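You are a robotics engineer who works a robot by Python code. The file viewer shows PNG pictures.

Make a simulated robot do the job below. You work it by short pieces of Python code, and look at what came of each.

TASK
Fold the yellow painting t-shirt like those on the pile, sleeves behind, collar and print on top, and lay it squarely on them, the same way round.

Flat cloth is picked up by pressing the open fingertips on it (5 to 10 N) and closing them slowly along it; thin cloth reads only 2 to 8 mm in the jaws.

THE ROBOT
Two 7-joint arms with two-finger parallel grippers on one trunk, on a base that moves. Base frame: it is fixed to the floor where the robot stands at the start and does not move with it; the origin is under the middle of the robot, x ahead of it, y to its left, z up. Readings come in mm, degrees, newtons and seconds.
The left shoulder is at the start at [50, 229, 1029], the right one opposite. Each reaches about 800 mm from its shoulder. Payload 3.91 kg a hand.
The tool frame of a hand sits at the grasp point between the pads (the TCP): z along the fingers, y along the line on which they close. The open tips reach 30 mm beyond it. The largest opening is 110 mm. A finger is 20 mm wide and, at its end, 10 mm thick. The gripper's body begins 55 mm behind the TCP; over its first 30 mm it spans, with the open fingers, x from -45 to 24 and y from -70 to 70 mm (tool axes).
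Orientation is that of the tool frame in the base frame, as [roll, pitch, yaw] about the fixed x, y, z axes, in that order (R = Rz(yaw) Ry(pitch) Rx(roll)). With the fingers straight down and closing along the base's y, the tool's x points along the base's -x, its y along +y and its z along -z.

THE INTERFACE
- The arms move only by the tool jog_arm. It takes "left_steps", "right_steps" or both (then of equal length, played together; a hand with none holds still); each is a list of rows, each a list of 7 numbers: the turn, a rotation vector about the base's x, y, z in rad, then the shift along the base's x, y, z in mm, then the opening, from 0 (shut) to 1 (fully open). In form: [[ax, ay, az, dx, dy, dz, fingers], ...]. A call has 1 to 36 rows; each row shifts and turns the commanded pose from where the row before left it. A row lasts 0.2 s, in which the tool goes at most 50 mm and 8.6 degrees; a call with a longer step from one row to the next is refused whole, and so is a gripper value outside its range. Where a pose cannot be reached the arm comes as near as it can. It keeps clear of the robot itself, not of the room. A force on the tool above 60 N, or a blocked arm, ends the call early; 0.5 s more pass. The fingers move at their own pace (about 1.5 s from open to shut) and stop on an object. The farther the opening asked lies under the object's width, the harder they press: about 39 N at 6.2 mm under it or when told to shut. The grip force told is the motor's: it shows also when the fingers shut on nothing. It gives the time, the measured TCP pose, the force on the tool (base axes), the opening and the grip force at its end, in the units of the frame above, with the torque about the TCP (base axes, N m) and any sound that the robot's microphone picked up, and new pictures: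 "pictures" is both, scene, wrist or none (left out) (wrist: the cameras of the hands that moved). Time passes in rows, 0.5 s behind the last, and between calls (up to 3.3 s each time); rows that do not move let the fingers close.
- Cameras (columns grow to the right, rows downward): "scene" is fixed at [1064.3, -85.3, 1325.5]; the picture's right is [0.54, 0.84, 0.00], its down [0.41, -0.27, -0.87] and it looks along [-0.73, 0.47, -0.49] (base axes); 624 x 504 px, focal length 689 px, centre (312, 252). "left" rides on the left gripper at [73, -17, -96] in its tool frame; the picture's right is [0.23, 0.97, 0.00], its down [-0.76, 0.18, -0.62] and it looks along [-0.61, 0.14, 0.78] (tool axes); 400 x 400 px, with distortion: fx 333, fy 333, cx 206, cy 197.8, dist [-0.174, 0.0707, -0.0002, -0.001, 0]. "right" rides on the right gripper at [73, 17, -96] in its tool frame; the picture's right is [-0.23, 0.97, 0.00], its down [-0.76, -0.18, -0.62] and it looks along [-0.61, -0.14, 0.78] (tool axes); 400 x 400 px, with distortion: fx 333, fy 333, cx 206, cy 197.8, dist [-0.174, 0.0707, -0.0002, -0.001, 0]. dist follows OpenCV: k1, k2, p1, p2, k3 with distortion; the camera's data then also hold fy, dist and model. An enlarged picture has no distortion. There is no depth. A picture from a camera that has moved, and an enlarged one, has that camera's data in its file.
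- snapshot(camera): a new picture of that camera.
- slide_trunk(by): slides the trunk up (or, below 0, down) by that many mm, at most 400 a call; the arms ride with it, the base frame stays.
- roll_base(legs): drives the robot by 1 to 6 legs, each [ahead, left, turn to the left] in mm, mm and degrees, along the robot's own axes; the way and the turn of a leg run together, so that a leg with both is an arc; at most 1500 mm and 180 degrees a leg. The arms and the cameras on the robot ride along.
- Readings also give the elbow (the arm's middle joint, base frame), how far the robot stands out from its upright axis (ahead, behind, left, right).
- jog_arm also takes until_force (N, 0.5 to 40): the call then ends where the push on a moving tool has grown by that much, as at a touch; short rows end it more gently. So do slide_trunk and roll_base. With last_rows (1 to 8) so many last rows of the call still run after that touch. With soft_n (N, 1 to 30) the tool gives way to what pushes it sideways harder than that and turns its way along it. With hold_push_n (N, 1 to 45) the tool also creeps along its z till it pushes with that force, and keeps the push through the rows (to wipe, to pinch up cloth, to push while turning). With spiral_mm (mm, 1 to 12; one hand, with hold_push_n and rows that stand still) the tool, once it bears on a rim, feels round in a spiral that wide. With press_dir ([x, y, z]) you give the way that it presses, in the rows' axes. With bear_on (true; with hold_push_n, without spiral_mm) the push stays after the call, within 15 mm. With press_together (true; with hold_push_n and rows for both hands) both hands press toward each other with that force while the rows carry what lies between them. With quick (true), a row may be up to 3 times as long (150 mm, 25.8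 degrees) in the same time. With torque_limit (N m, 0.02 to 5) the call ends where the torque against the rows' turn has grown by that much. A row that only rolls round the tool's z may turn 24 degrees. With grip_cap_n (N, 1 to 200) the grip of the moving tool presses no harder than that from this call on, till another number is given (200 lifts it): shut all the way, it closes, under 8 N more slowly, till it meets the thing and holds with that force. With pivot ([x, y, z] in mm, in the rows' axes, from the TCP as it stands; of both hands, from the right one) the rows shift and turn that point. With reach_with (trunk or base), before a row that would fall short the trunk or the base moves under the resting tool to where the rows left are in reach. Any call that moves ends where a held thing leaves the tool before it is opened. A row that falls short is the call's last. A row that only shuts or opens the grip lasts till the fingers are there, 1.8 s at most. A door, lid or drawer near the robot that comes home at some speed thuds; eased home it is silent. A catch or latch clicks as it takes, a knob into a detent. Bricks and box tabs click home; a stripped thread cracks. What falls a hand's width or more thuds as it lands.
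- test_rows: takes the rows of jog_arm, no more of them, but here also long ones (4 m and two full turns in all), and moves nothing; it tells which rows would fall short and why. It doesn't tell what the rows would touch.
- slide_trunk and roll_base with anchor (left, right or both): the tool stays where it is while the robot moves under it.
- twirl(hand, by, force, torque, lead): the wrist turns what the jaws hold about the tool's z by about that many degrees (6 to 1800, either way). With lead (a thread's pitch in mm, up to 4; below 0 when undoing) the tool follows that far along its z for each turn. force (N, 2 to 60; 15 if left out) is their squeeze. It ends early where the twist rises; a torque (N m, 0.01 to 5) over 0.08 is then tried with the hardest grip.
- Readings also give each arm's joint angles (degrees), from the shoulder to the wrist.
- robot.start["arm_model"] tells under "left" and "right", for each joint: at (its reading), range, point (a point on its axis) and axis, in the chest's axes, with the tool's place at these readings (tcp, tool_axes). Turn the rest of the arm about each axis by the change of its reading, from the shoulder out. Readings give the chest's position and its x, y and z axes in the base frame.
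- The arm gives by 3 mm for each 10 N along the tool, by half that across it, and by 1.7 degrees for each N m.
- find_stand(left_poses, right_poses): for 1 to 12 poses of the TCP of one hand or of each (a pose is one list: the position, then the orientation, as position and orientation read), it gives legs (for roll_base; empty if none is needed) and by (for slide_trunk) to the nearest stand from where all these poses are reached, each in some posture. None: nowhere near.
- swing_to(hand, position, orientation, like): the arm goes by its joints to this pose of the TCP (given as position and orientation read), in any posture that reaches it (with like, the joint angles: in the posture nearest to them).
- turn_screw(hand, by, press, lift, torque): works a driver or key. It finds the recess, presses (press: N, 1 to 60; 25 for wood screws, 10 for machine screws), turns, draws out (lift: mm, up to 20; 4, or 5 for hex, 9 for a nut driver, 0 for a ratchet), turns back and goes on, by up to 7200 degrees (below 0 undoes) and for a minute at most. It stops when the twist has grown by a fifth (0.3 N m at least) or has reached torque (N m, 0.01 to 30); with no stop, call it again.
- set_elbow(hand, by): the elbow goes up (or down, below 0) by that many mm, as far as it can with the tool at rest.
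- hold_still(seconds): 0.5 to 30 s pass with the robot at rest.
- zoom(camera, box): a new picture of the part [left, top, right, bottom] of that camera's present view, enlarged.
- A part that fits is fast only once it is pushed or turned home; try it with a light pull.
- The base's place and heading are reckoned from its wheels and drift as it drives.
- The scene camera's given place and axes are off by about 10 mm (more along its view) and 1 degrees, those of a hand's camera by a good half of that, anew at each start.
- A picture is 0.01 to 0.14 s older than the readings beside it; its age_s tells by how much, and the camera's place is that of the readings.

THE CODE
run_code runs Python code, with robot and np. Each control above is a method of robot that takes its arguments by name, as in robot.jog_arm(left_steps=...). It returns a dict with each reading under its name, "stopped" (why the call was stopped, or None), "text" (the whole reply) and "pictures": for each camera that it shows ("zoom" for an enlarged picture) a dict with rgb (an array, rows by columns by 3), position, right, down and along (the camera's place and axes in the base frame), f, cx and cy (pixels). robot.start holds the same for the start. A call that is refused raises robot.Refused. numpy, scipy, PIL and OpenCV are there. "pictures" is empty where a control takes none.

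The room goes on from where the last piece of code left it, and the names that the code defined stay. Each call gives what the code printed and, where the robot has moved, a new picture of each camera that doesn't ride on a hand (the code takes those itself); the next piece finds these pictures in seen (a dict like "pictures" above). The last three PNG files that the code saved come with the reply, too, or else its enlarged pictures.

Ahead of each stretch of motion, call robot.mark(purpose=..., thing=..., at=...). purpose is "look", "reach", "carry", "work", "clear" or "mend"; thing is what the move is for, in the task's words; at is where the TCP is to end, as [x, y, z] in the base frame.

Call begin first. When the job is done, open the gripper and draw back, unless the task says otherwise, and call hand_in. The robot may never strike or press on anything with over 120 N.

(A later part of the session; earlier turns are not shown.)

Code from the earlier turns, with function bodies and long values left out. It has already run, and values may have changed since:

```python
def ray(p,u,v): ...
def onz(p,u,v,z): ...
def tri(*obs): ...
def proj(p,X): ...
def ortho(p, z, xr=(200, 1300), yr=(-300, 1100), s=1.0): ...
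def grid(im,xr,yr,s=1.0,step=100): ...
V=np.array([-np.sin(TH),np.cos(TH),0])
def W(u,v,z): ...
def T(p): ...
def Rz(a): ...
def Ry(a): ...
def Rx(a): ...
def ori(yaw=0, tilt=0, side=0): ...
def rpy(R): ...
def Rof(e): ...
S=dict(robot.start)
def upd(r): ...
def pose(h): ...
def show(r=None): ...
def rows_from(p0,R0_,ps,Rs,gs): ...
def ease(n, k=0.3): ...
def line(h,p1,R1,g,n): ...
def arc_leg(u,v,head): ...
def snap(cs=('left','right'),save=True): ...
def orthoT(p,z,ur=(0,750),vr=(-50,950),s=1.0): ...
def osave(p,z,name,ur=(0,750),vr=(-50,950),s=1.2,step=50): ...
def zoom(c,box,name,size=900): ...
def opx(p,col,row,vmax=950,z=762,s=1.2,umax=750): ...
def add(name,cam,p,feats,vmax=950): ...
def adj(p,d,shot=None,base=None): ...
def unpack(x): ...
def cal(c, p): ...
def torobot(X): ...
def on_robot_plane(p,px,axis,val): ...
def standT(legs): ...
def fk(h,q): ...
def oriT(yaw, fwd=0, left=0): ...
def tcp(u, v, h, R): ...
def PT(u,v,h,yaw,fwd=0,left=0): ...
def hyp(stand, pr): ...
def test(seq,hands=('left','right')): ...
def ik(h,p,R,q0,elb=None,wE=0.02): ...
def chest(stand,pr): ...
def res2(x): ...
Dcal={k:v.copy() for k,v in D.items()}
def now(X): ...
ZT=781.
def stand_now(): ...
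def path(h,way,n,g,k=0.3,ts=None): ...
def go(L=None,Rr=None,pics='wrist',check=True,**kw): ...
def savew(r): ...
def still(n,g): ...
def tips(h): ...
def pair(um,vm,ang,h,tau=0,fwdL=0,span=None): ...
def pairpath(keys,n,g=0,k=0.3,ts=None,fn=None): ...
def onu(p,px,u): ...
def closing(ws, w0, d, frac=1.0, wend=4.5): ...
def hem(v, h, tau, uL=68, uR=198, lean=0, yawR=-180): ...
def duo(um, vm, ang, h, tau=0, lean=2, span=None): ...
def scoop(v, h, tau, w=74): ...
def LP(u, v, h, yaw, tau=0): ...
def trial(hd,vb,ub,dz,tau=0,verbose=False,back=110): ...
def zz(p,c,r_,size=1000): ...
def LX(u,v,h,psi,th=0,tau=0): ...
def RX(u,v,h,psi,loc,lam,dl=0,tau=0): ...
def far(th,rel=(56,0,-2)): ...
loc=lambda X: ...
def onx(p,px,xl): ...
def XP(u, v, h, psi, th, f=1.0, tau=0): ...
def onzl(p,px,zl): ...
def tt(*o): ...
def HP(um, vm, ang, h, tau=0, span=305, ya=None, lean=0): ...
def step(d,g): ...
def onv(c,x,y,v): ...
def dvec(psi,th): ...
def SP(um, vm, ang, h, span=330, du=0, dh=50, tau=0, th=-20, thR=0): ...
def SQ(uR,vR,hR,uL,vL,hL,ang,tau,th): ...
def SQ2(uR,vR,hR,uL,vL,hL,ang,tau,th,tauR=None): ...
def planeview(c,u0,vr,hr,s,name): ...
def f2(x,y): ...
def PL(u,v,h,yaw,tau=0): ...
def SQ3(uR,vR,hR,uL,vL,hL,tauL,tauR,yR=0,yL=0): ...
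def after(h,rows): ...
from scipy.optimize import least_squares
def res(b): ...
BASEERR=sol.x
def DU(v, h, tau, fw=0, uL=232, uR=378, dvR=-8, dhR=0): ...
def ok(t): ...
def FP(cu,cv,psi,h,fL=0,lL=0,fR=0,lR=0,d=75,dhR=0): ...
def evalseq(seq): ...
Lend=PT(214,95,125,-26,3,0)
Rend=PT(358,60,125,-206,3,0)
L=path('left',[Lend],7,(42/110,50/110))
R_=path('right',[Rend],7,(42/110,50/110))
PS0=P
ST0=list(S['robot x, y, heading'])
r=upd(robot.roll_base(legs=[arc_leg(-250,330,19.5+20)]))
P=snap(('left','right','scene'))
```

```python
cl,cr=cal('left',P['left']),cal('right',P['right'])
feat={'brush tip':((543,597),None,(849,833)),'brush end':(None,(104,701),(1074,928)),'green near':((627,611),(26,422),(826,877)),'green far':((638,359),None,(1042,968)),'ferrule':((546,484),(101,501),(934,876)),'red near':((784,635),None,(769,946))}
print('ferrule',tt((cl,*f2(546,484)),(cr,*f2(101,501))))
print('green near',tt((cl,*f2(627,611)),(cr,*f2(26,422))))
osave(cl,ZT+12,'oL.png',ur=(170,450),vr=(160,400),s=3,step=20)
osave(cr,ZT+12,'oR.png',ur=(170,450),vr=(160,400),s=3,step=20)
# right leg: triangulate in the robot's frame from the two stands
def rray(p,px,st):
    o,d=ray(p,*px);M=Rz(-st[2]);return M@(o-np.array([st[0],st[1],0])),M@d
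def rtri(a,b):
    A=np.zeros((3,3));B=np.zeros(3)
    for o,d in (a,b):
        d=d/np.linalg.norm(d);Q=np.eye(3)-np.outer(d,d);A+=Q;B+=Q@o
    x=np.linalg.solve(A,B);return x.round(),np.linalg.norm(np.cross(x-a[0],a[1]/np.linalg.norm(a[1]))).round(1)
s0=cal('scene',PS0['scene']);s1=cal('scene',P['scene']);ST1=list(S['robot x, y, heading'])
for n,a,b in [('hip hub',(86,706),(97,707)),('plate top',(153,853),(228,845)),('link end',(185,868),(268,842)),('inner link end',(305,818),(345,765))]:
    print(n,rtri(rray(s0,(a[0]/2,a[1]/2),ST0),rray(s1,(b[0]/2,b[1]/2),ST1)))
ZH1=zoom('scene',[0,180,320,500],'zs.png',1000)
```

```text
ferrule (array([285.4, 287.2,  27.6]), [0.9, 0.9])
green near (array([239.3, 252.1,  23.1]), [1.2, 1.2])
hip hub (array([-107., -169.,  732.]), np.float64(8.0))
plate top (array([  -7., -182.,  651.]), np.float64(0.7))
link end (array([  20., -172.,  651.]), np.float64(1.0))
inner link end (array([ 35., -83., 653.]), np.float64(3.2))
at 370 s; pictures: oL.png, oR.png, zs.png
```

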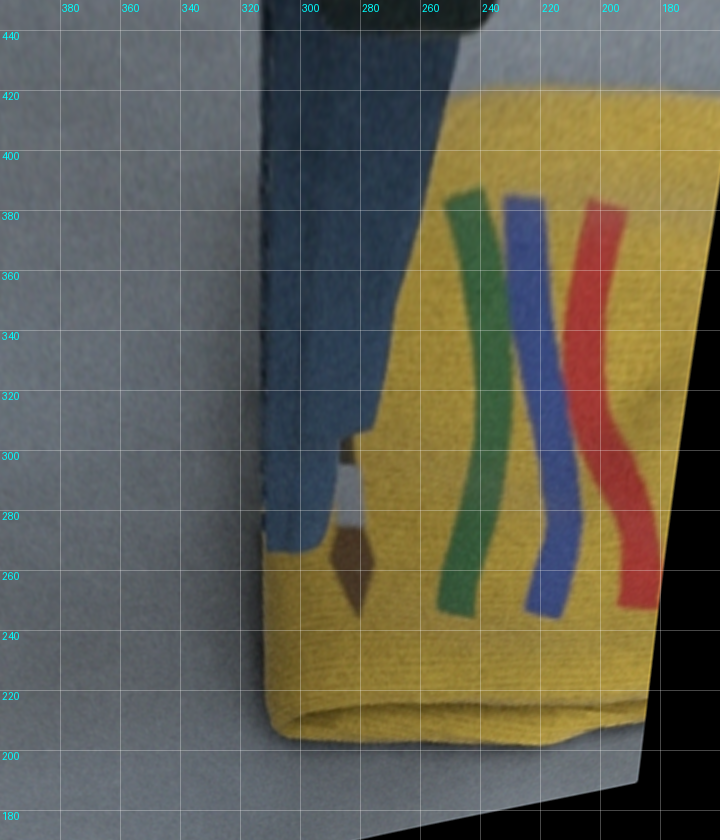

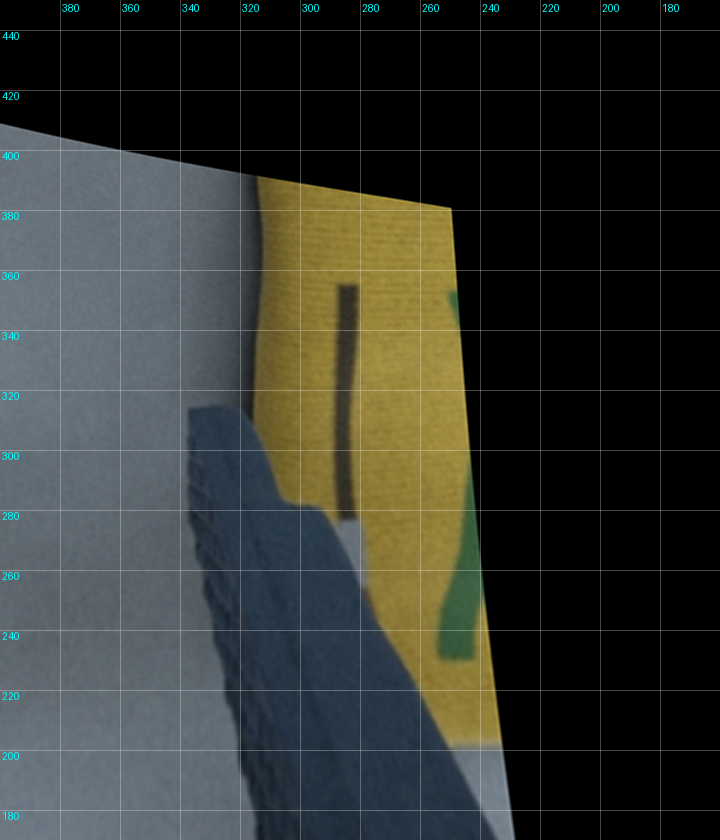

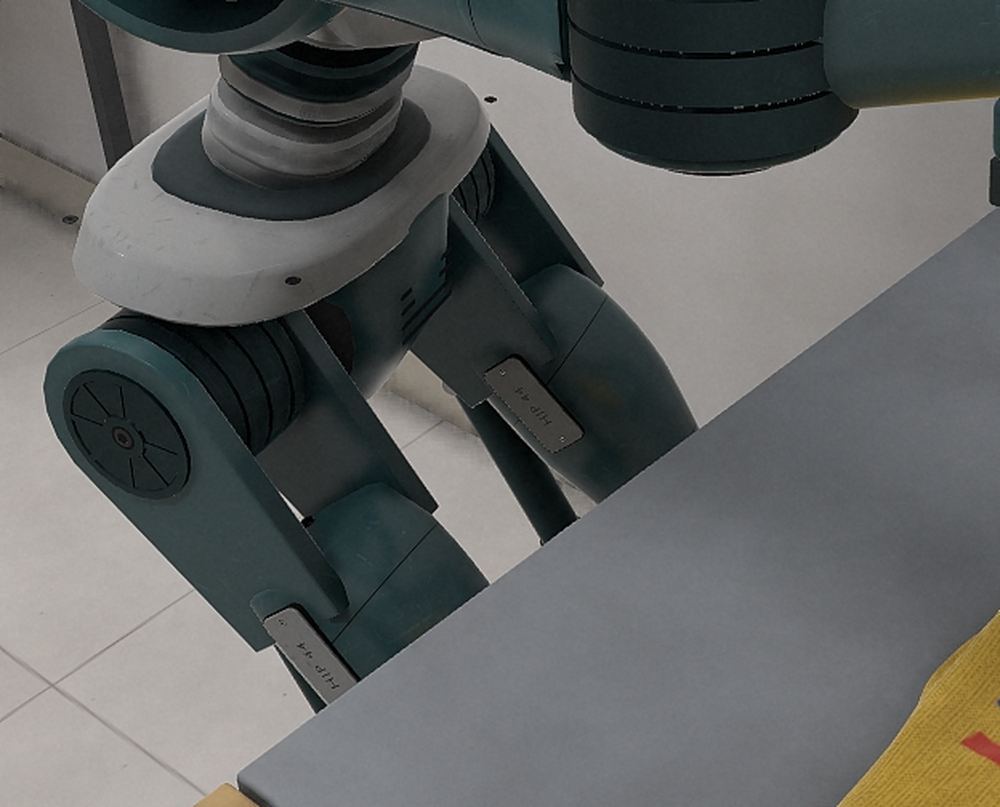

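```python
kA=[305,302,90,38,2,-6,0,-6,72]
a,b=FP(*kA)
robot.mark(purpose='reach',thing='yellow painting t-shirt',at=[float(x) for x in a[0]])
m=FP(300,312,92,70,2,-4,0,-4,72)
L=path('left',[m[0],a],8,(50/110,39/110));R_=path('right',[m[1],b],8,(50/110,39/110))
r=go(L,R_,pics=None)
P=snap(('left','right','scene'))
print(tips('left'),tips('right'))
```

```text
stopped: None t 371.8
left T [231.6 305.1 848.9] rpy [-174.1    2.  -160.5] F [0.2, 0.4, -0.1] w 38.8 g 0.1 elbowT [  24.7  546.1 1073.9] q [81.4, -19.1, -94.8, 52.4, 86.8, -77.6, 51.2]
right T [376.8 305.5 849. ] rpy [174.3   0.   19.8] F [0.1, 0.2, 0.3] w 39.2 g 0.1 elbowT [ 186.    99.7 1097.9] q [86.5, 29.8, -99.9, 62.8, -90.8, 82.9, 53.7]
base [171.8, 230.6, 39.9] [-249.1  330.7    0. ] chest [172.7, 227.6, 1118.4] out [670.0, 300.0, 300.0, 430.0]
["left joints allow a turn about the tool's z of: [220.0, -120.0]", "right joints allow a turn about the tool's z of: [110.0, -220.0]", 'stops so far: 1']
[232.7 302.   38.1] [376.8 302.5  38.1]
at 372 s; pictures: scene, left.png, right.png, scene.png
```

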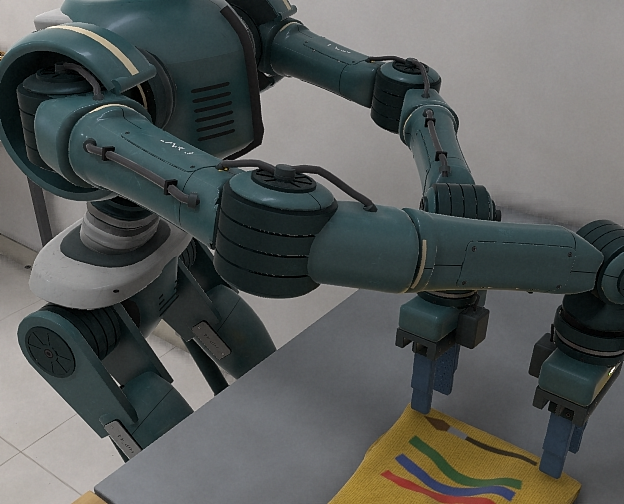

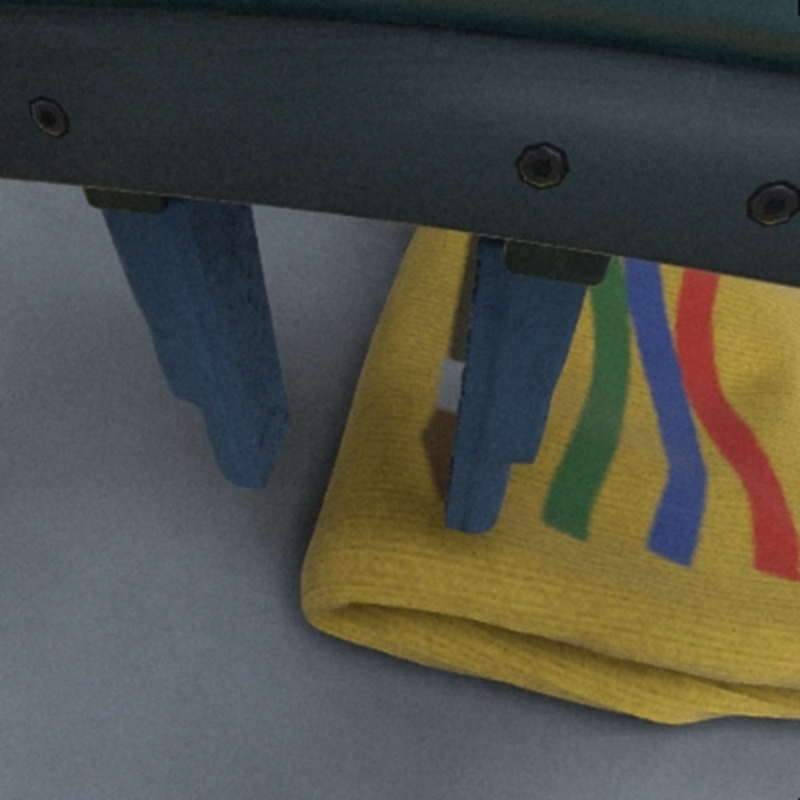

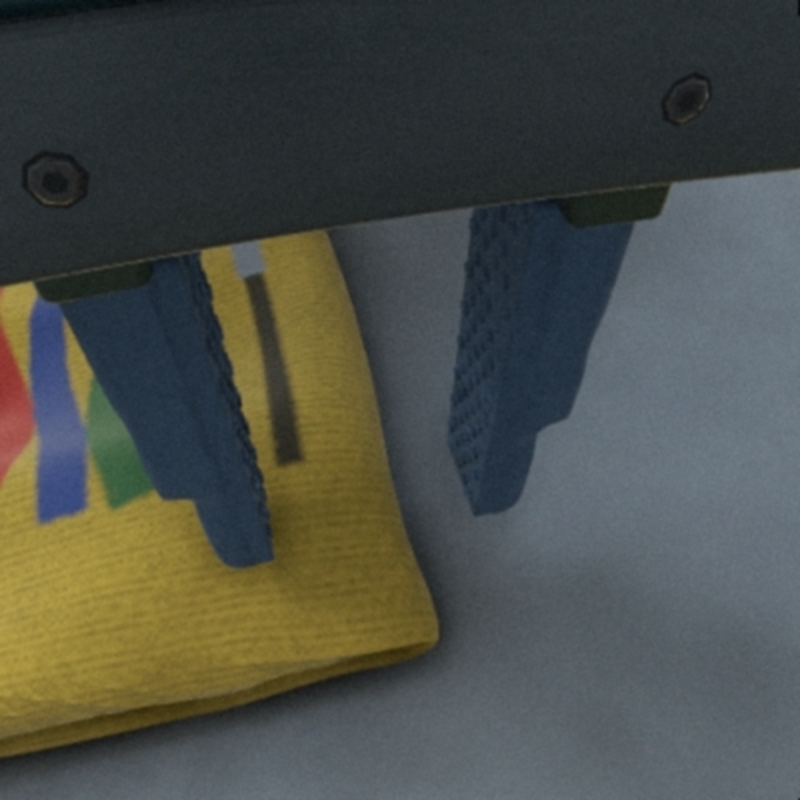

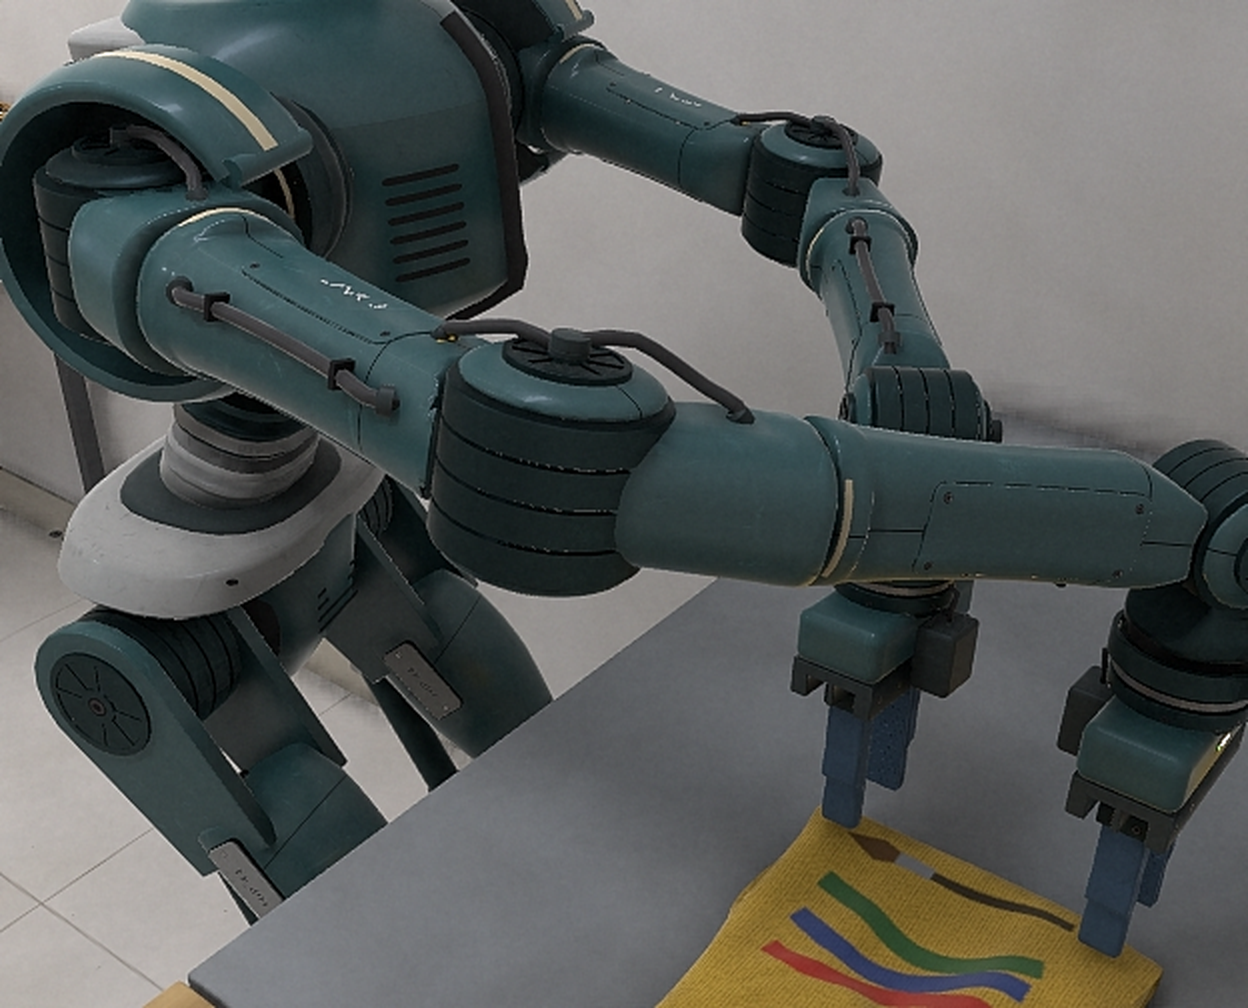

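```python
cl,cr=cal('left',P['left']),cal('right',P['right'])
for c,pts in ((cl,[(302,595),(325,500),(350,410)]),(cr,[(438,640),(405,530),(385,440)])):
    print([np.round(T(onz(c,*f2(*q),ZT+12))[:2]) for q in pts])
robot.mark(purpose='reach',thing='yellow painting t-shirt',at=[float(x) for x in FP(305,302,90,5,2,-6,0,-6,72)[0][0]])
g=39/110
rows=[step([0,0,-z],g) for z in (5,8,8,5,3)]
r=go(rows,rows,pics=None)
r=go(still(6,g),still(6,g),pics=None,hold_push_n=7,press_dir=[0,0,-1],grip_cap_n=30)
P=snap(('left','right'))
print(tips('left'),tips('right'))
```

```text
[array([211., 310.]), array([238., 312.]), array([270., 313.])]
[array([401., 312.]), array([373., 312.]), array([346., 313.])]
stopped: None t 373.3
left T [231.6 304.6 820.4] rpy [-174.1    2.1 -160.5] F [0.7, 0.3, 0.9] w 38.8 g 0.0 elbowT [  22.1  539.6 1061.1] q [79.0, -20.1, -97.8, 49.9, 86.8, -74.5, 50.1]
right T [377.  304.9 820. ] rpy [174.3   0.   19.4] F [-0.3, -0.1, 1.1] w 39.2 g 0.4 elbowT [ 185.7  105.1 1084. ] q [83.6, 28.7, -100.4, 60.7, -91.8, 80.1, 53.6]
base [171.8, 230.6, 39.9] [-249.1  330.7    0. ] chest [172.6, 227.6, 1118.4] out [670.0, 300.0, 300.0, 430.0]
["left joints allow a turn about the tool's z of: [220.0, -120.0]", "right joints allow a turn about the tool's z of: [120.0, -220.0]", 'stops so far: 1']
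stopped: None t 374.8
left T [232.3 305.3 815.7] rpy [-173.9    2.2 -160.5] F [0.5, 0.7, 5.8] w 38.8 g 0.6 elbowT [  21.1  538.8 1057.9] q [78.3, -20.2, -97.9, 49.2, 86.5, -74.0, 49.6]
right T [376.2 305.1 816.2] rpy [174.1   0.   19.3] F [-0.4, -0.5, 5.3] w 39.2 g 0.3 elbowT [ 185.2  106.4 1081.1] q [83.2, 28.4, -100.5, 60.2, -92.0, 79.8, 53.6]
base [171.8, 230.6, 39.9] [-249.1  330.7    0. ] chest [171.9, 227.4, 1118.3] out [670.0, 300.0, 300.0, 430.0]
["left joints allow a turn about the tool's z of: [220.0, -120.0]", "right joints allow a turn about the tool's z of: [120.0, -220.0]", 'stops so far: 1']
[233.5 302.1   4.9] [376.2 302.    5.4]
at 375 s; pictures: scene, left.png, right.png
```

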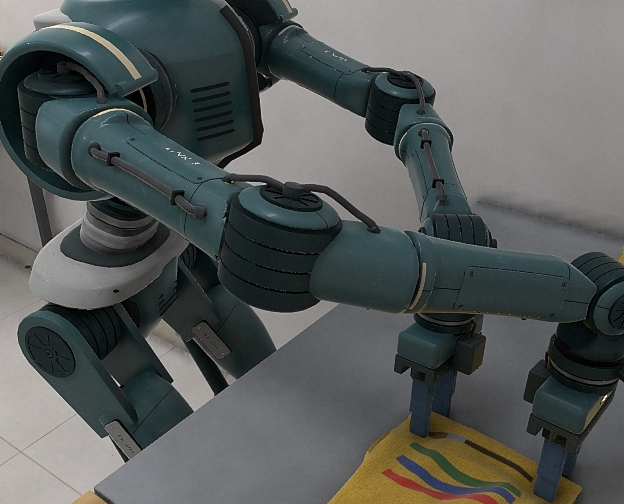

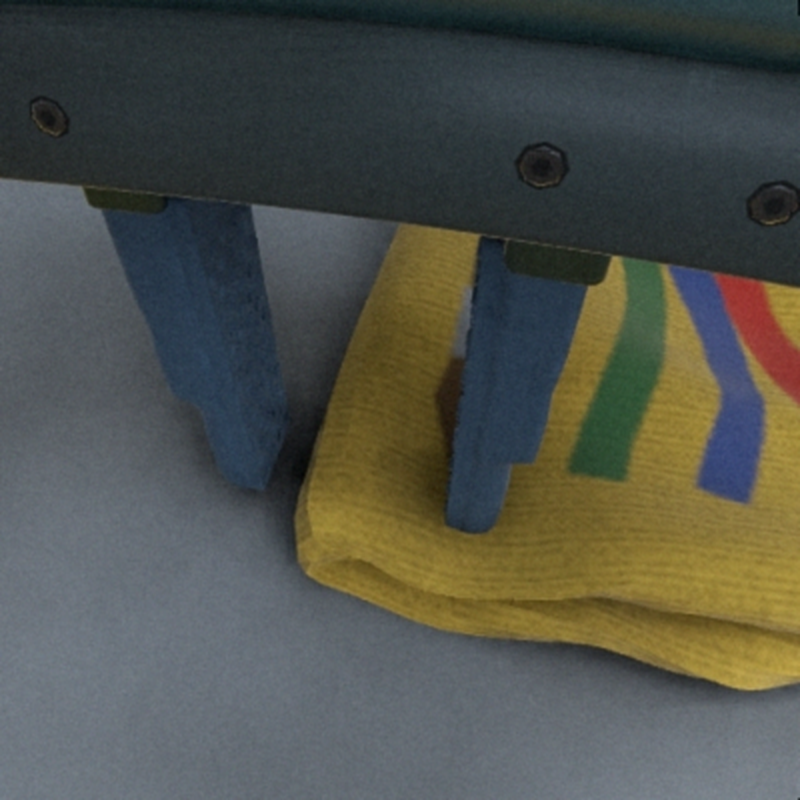

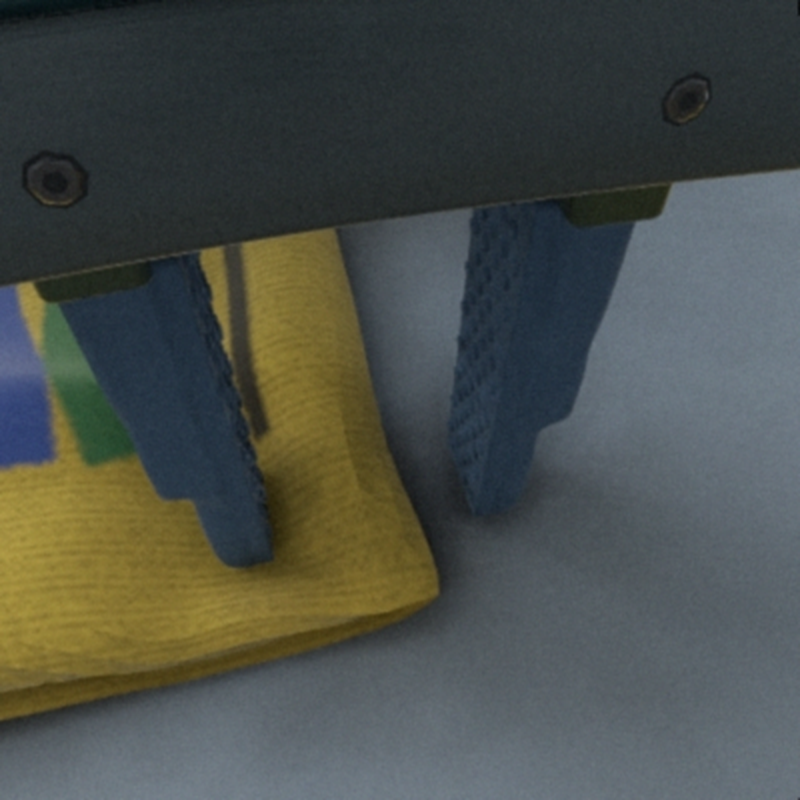

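```python
robot.mark(purpose='work',thing='yellow painting t-shirt (pinch the fold)',at=[float(x) for x in FP(305,288,90,5,2,-6,0,-6,72)[0][0]])
rows=closing([34,29,24,19,14,9,4,0],39,-V,0.85,wend=7)+still(3,0)
r=go(rows,rows,pics=None,hold_push_n=6,press_dir=[0,0,-1],grip_cap_n=30)
P=snap(('left','right','scene'))
print(tips('left'),tips('right'))
```

```text
stopped: None t 377.4
left T [231.7 292.1 820.4] rpy [-174.1    2.5 -160.4] F [0.8, 1.8, 6.8] w 6.6 g 32.0 elbowT [  20.8  526.3 1060.1] q [78.4, -22.5, -97.5, 47.2, 86.1, -74.5, 50.0]
right T [376.8 293.1 818.3] rpy [174.2  -0.1  19.6] F [-0.5, 1.3, 5.9] w 5.6 g 29.0 elbowT [ 184.3   95.  1083.1] q [83.5, 30.6, -100.5, 62.2, -92.1, 79.8, 53.1]
base [171.9, 230.6, 39.9] [-249.   330.7    0. ] chest [171.9, 227.5, 1118.1] out [670.0, 300.0, 300.0, 440.0]
["left joints allow a turn about the tool's z of: [220.0, -120.0]", "right joints allow a turn about the tool's z of: [120.0, -220.0]", 'stops so far: 1']
[233.  289.    9.6] [376.8 290.1   7.5]
at 377 s; pictures: scene, left.png, right.png, scene.png
```

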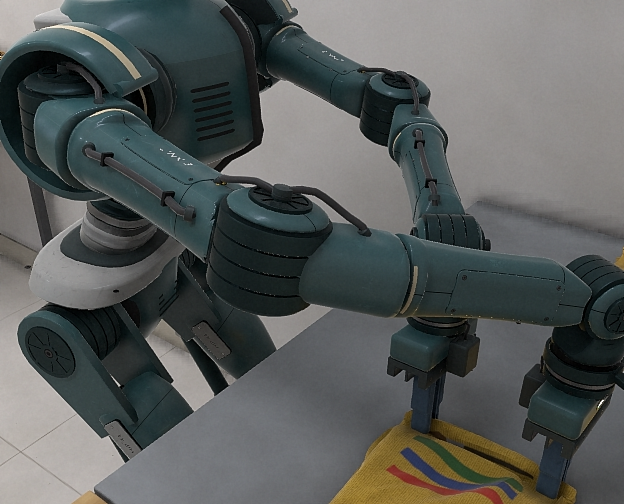

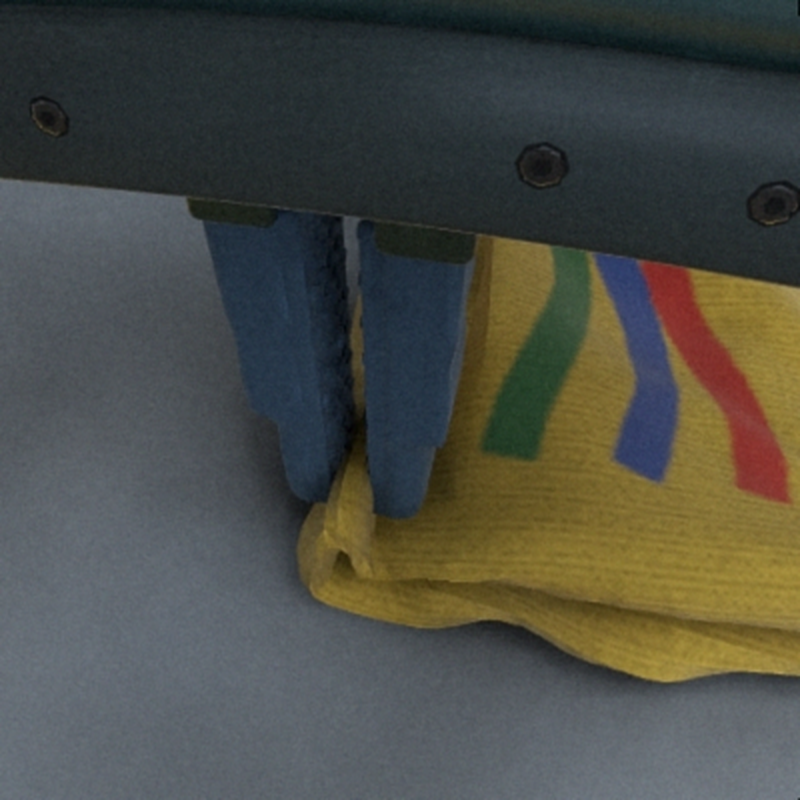

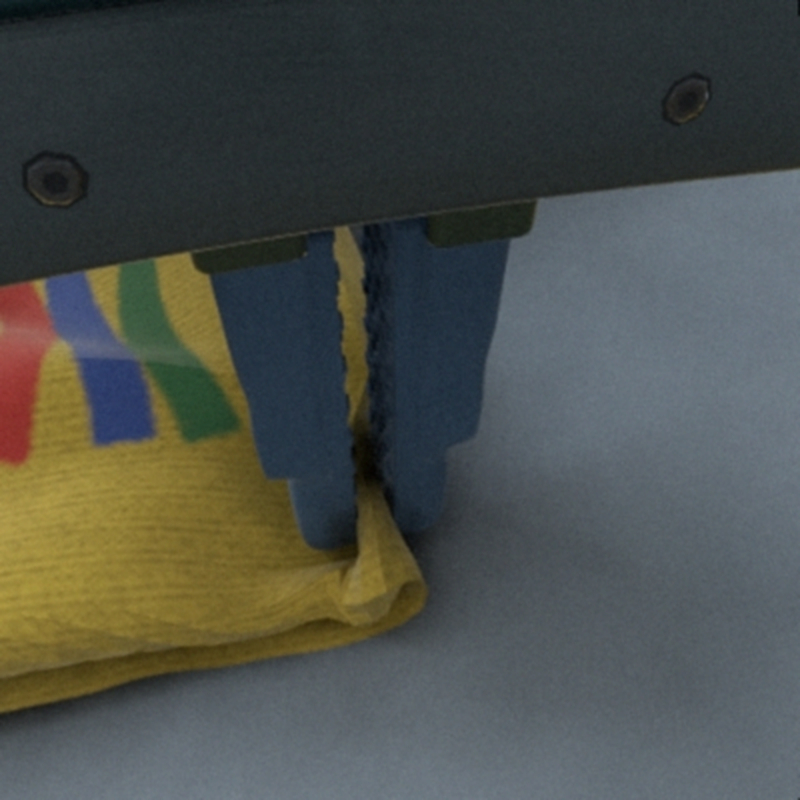

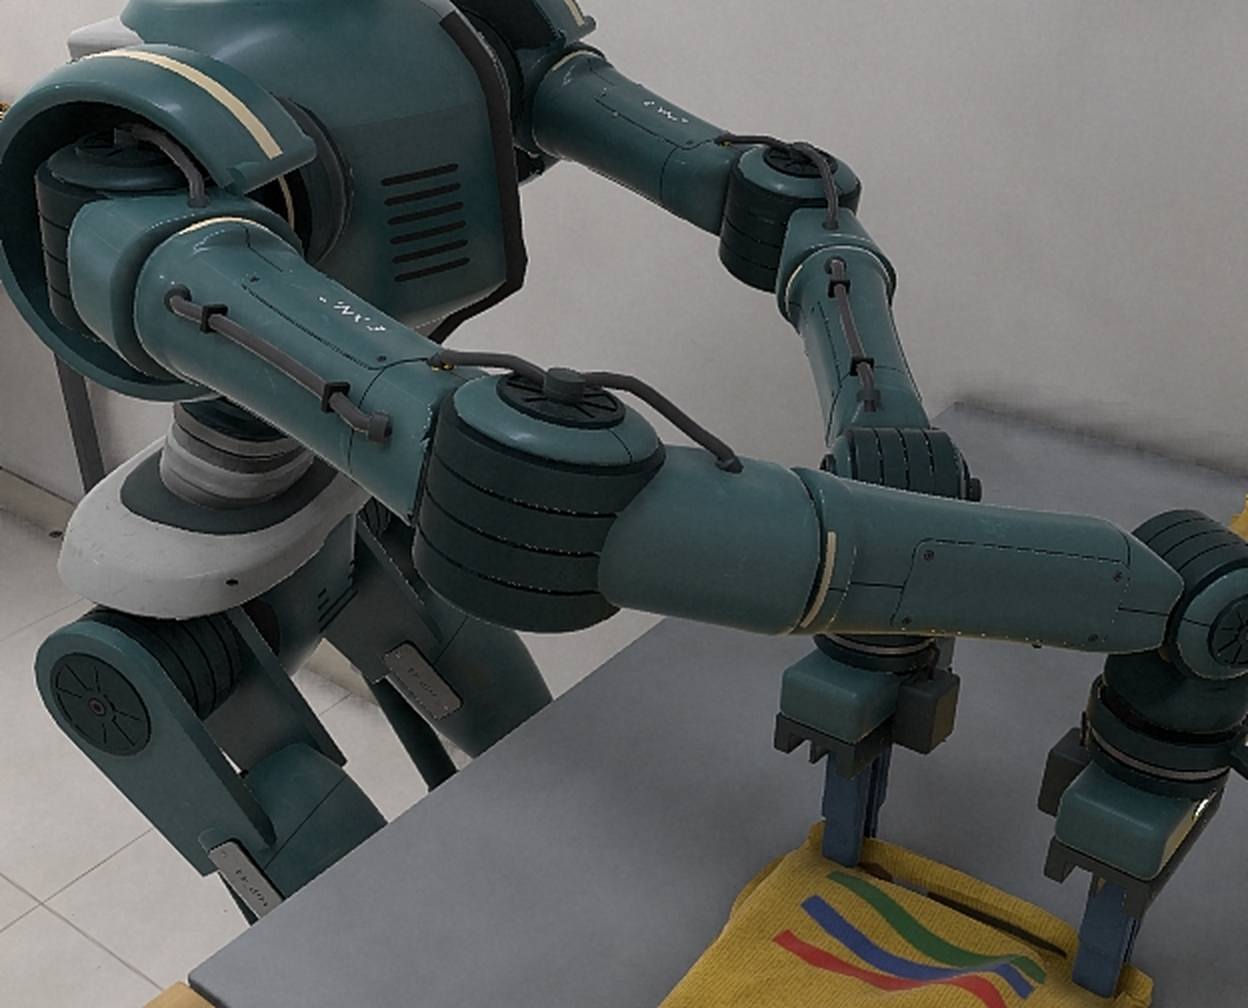

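```python
obs=[((285.4,287.2,27.6),(934,876)),((239.3,252.1,23.1),(826,877)),
((209.0,302.2,125.6),(841,657)),((207.6,363.0,125.6),(894,607)),((353.2,337.7,124.4),(1130,734)),((351.8,398.7,124.4),(1178,673))]
base_s=adj(P['scene'],Dcal['scene'])
def rs(b):
    q=adj(base_s,np.zeros(6),None,-np.array(b))
    return np.concatenate([np.array(proj(q,W(x[0],x[1],ZT+x[2]))).ravel()[:2]*2+0.5-np.array(px) for x,px in obs])
s=least_squares(rs,BASEERR.astype(float));print(BASEERR,'->',s.x,s.fun.round(1))
BASEERR=s.x
sc=cal('scene',PS0['scene'])
for n,px,h in [('table far-left front corner',(957,402),0),('wall junction',(1240,478),0),('table front right corner',(190,978),0),('pile near right corner bottom',(1176,624),3),('pile near right top',(1195,560),50)]:
    print(n,np.round(T(onz(sc,px[0]/2,px[1]/2,ZT+h))[:2]))
```

```text
[-3.7 -2.8 -1.3] -> [-5.6  8.4 -2.4] [ 3.1 -2.8  1.9 -0.4  1.2  1.   3.5  2.4 -2.4 -0.3 -6.8  3.8]
table far-left front corner [-25. 896.]
wall junction [240. 906.]
table front right corner [12.  1.]
pile near right corner bottom [284. 643.]
pile near right top [284. 657.]
at 377 s; pictures: none, as the robot has not moved
```

```python
SA=tuple(float(x) for x in stand_now())
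K=[(305,289.5,90,8.5,2,-6,0,-6,72),(295,325,91,40,1,-3,0,-3,72),(245,430,94,60,0,0,0,0,72),(208,540,86,80,-1,0,0,0,72),(204,628,66,95,-2,4,2,7,72),(230,692,38,100,0,6,10,14,72),(255,722,14,105,2,9,14,17,72),(300,728,0,105,8,12,18,20,72)]
evalseq([(SA,k) for k in K[1:]])
robot.mark(purpose='carry',thing='yellow painting t-shirt',at=[float(x) for x in FP(*K[3])[0][0]])
L,R_=pairpath(K[:4],16,0,fn=FP)
r=go(L,R_,pics=None)
P=snap(('left','right','scene'))
print(tips('left'),tips('right'))
```

```text
(-248.99733055507073, 330.68459198524636, 20.4) (295, 325, 91, 40) eL 0 eR 0 DL 556 DR 536 elbow v 562 cam v 312 j7 54.0 55.0 j5 89.0 -90.0 wrists 148.0
(-248.99733055507073, 330.68459198524636, 20.4) (245, 430, 94, 60) eL 0 eR 0 DL 479 DR 536 elbow v 673 cam v 401 j7 64.0 64.0 j5 88.0 -90.0 wrists 144.0
(-248.99733055507073, 330.68459198524636, 20.4) (208, 540, 86, 80) eL 0 eR 0 DL 424 DR 569 elbow v 773 cam v 535 j7 49.0 75.0 j5 90.0 -90.0 wrists 140.0
(-248.99733055507073, 330.68459198524636, 20.4) (204, 628, 66, 95) eL 0 eR 0 DL 436 DR 583 elbow v 813 cam v 673 j7 15.0 94.0 j5 90.0 -90.0 wrists 136.0
(-248.99733055507073, 330.68459198524636, 20.4) (230, 692, 38, 100) eL 0 eR 0 DL 496 DR 575 elbow v 814 cam v 802 j7 -30.0 127.0 j5 88.0 -97.0 wrists 153.0
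(-248.99733055507073, 330.68459198524636, 20.4) (255, 722, 14, 105) eL 0 eR 0 DL 548 DR 570 elbow v 788 cam v 862 j7 -65.0 154.0 j5 86.0 -101.0 wrists 170.0
(-248.99733055507073, 330.68459198524636, 20.4) (300, 728, 0, 105) eL 0 eR 0 DL 585 DR 574 elbow v 744 cam v 870 j7 -86.0 166.0 j5 83.0 -103.0 wrists 178.0
every row is in reach
left max step [23.7  1.7] start off [-0.1 -0.6  1.1]
right max step [24.6  1.7] start off [-0.4  0.4 -1. ]
stopped: None t 381.0
left T [136.3 544.3 888.2] rpy [-179.8   -1.5 -164.5] F [0.5, 0.1, -0.4] w 6.3 g 31.3 elbowT [ -54.1  770.1 1111.1] q [88.9, 25.9, -95.9, 99.1, 89.2, -84.7, 48.7]
right T [279.7 533.5 887.4] rpy [179.6   0.2  15.7] F [-0.1, 0.2, 0.0] w 5.2 g 27.5 elbowT [ 159.2  260.7 1104. ] q [87.6, -0.7, -94.9, 48.7, -88.5, 85.2, 73.7]
base [171.8, 230.6, 39.9] [-249.1  330.7    0. ] chest [172.7, 227.4, 1118.4] out [650.0, 300.0, 400.0, 300.0]
["left joints allow a turn about the tool's z of: [220.0, -120.0]", "right joints allow a turn about the tool's z of: [100.0, -240.0]", 'stops so far: 1']
[135.5 544.3  77.2] [279.6 533.3  76.4]
at 381 s; pictures: scene, left.png, right.png, scene.png
```

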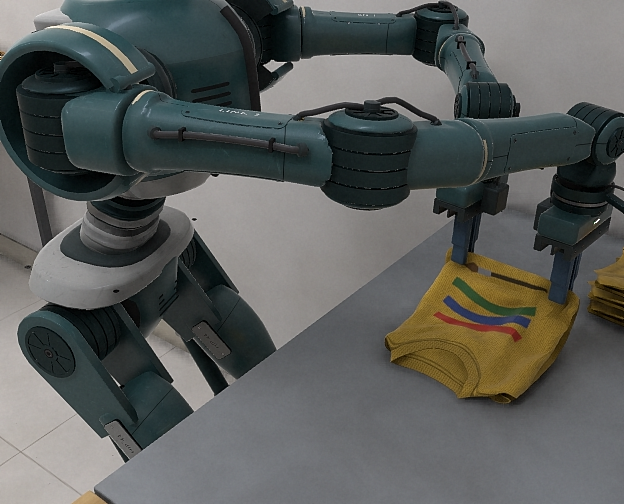

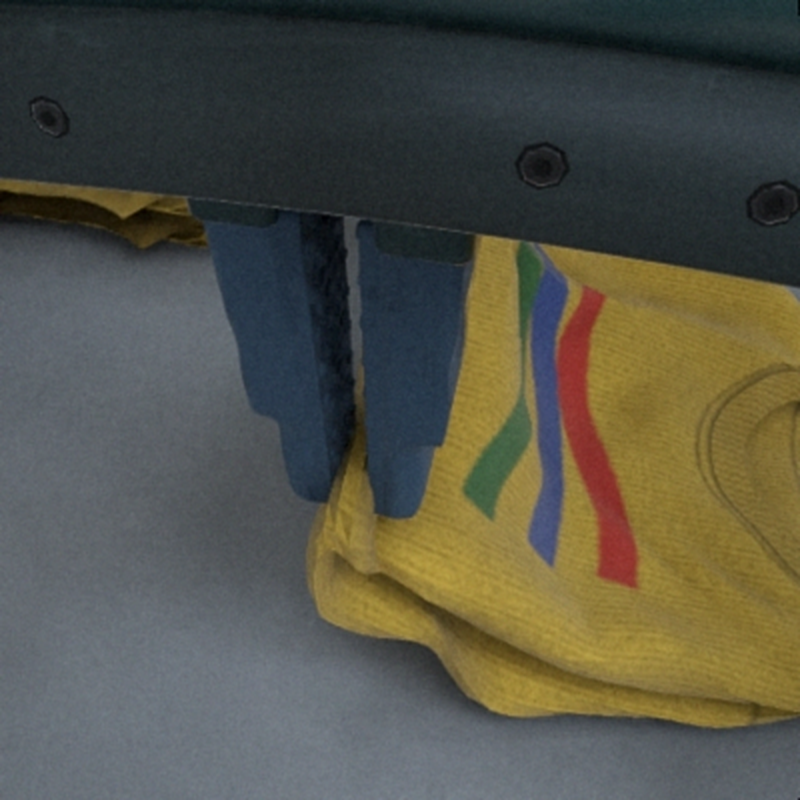

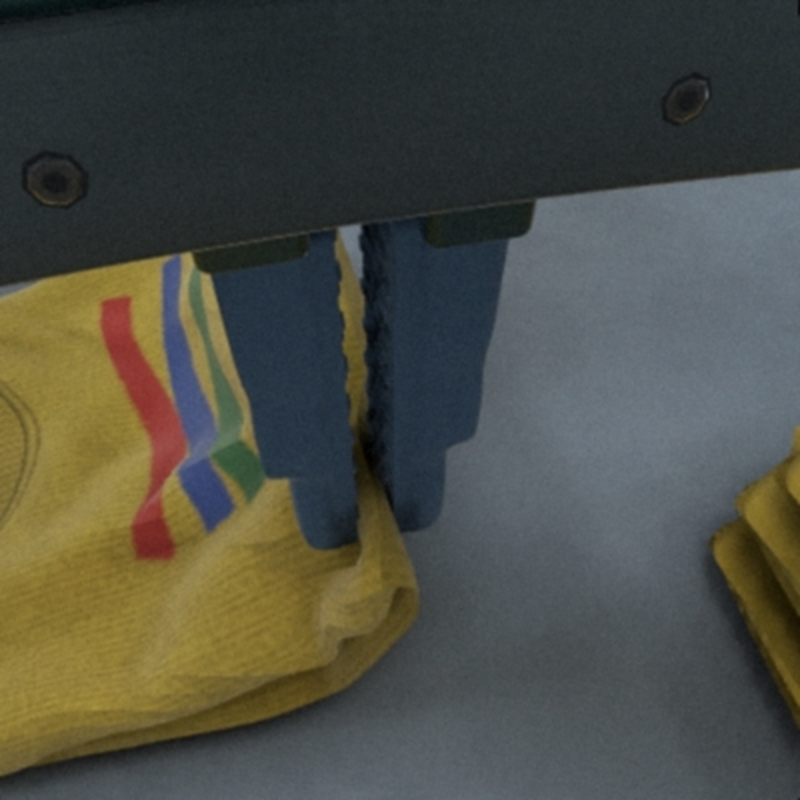

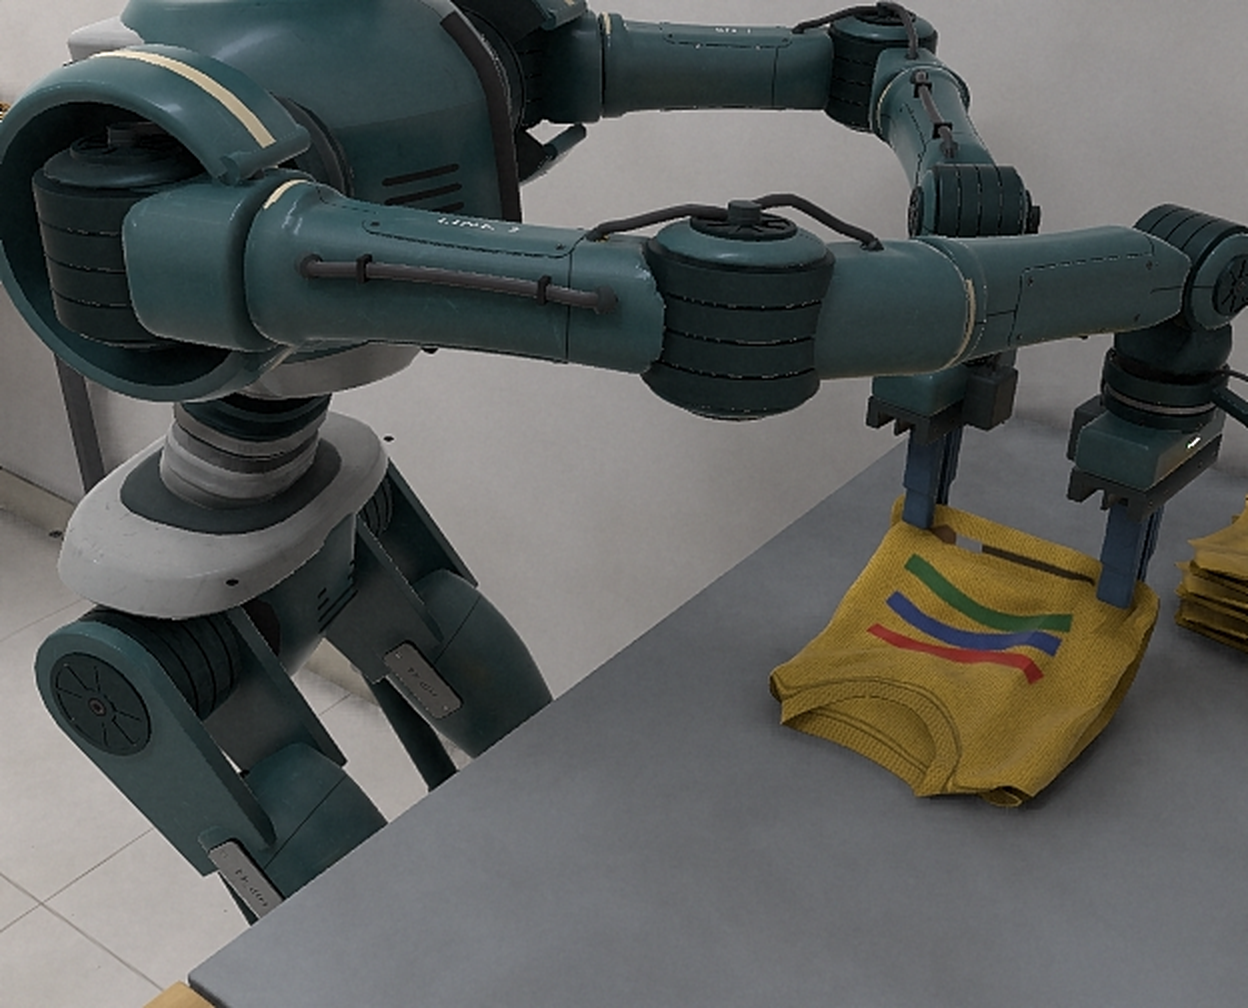

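```python
PT1=P
cl,cr,cs=cal('left',P['left']),cal('right',P['right']),cal('scene',P['scene'])
print('bottom corner R cam',T(onz(cr,*f2(714,540),ZT+8))[:2],'scene',T(onz(cs,588,310,ZT+8))[:2],tt((cr,*f2(714,540)),(cs,588,308)))
print('collar tip bottom',T(onz(cl,*f2(142,247),ZT+15))[:2],'2nd',T(onz(cl,*f2(127,217),ZT+33))[:2])
a=f2(640,400);b=f2(799,760);zr=zoom('right',[0,20,120,220],'zr.png',600)
zs=zoom('scene',[370,220,624,420],'zs.png',1200)
osave(cs,ZT+12,'os.png',ur=(60,400),vr=(320,760),s=2.4,step=20)
```

```text
bottom corner R cam [291.  646.1] scene [284.2 640.3] (array([286.1, 647. ,   6.5]), [4.3, 4.3])
collar tip bottom [273.3 672.9] 2nd [272.  674.2]
at 381 s; pictures: zr.png, zs.png, os.png
```

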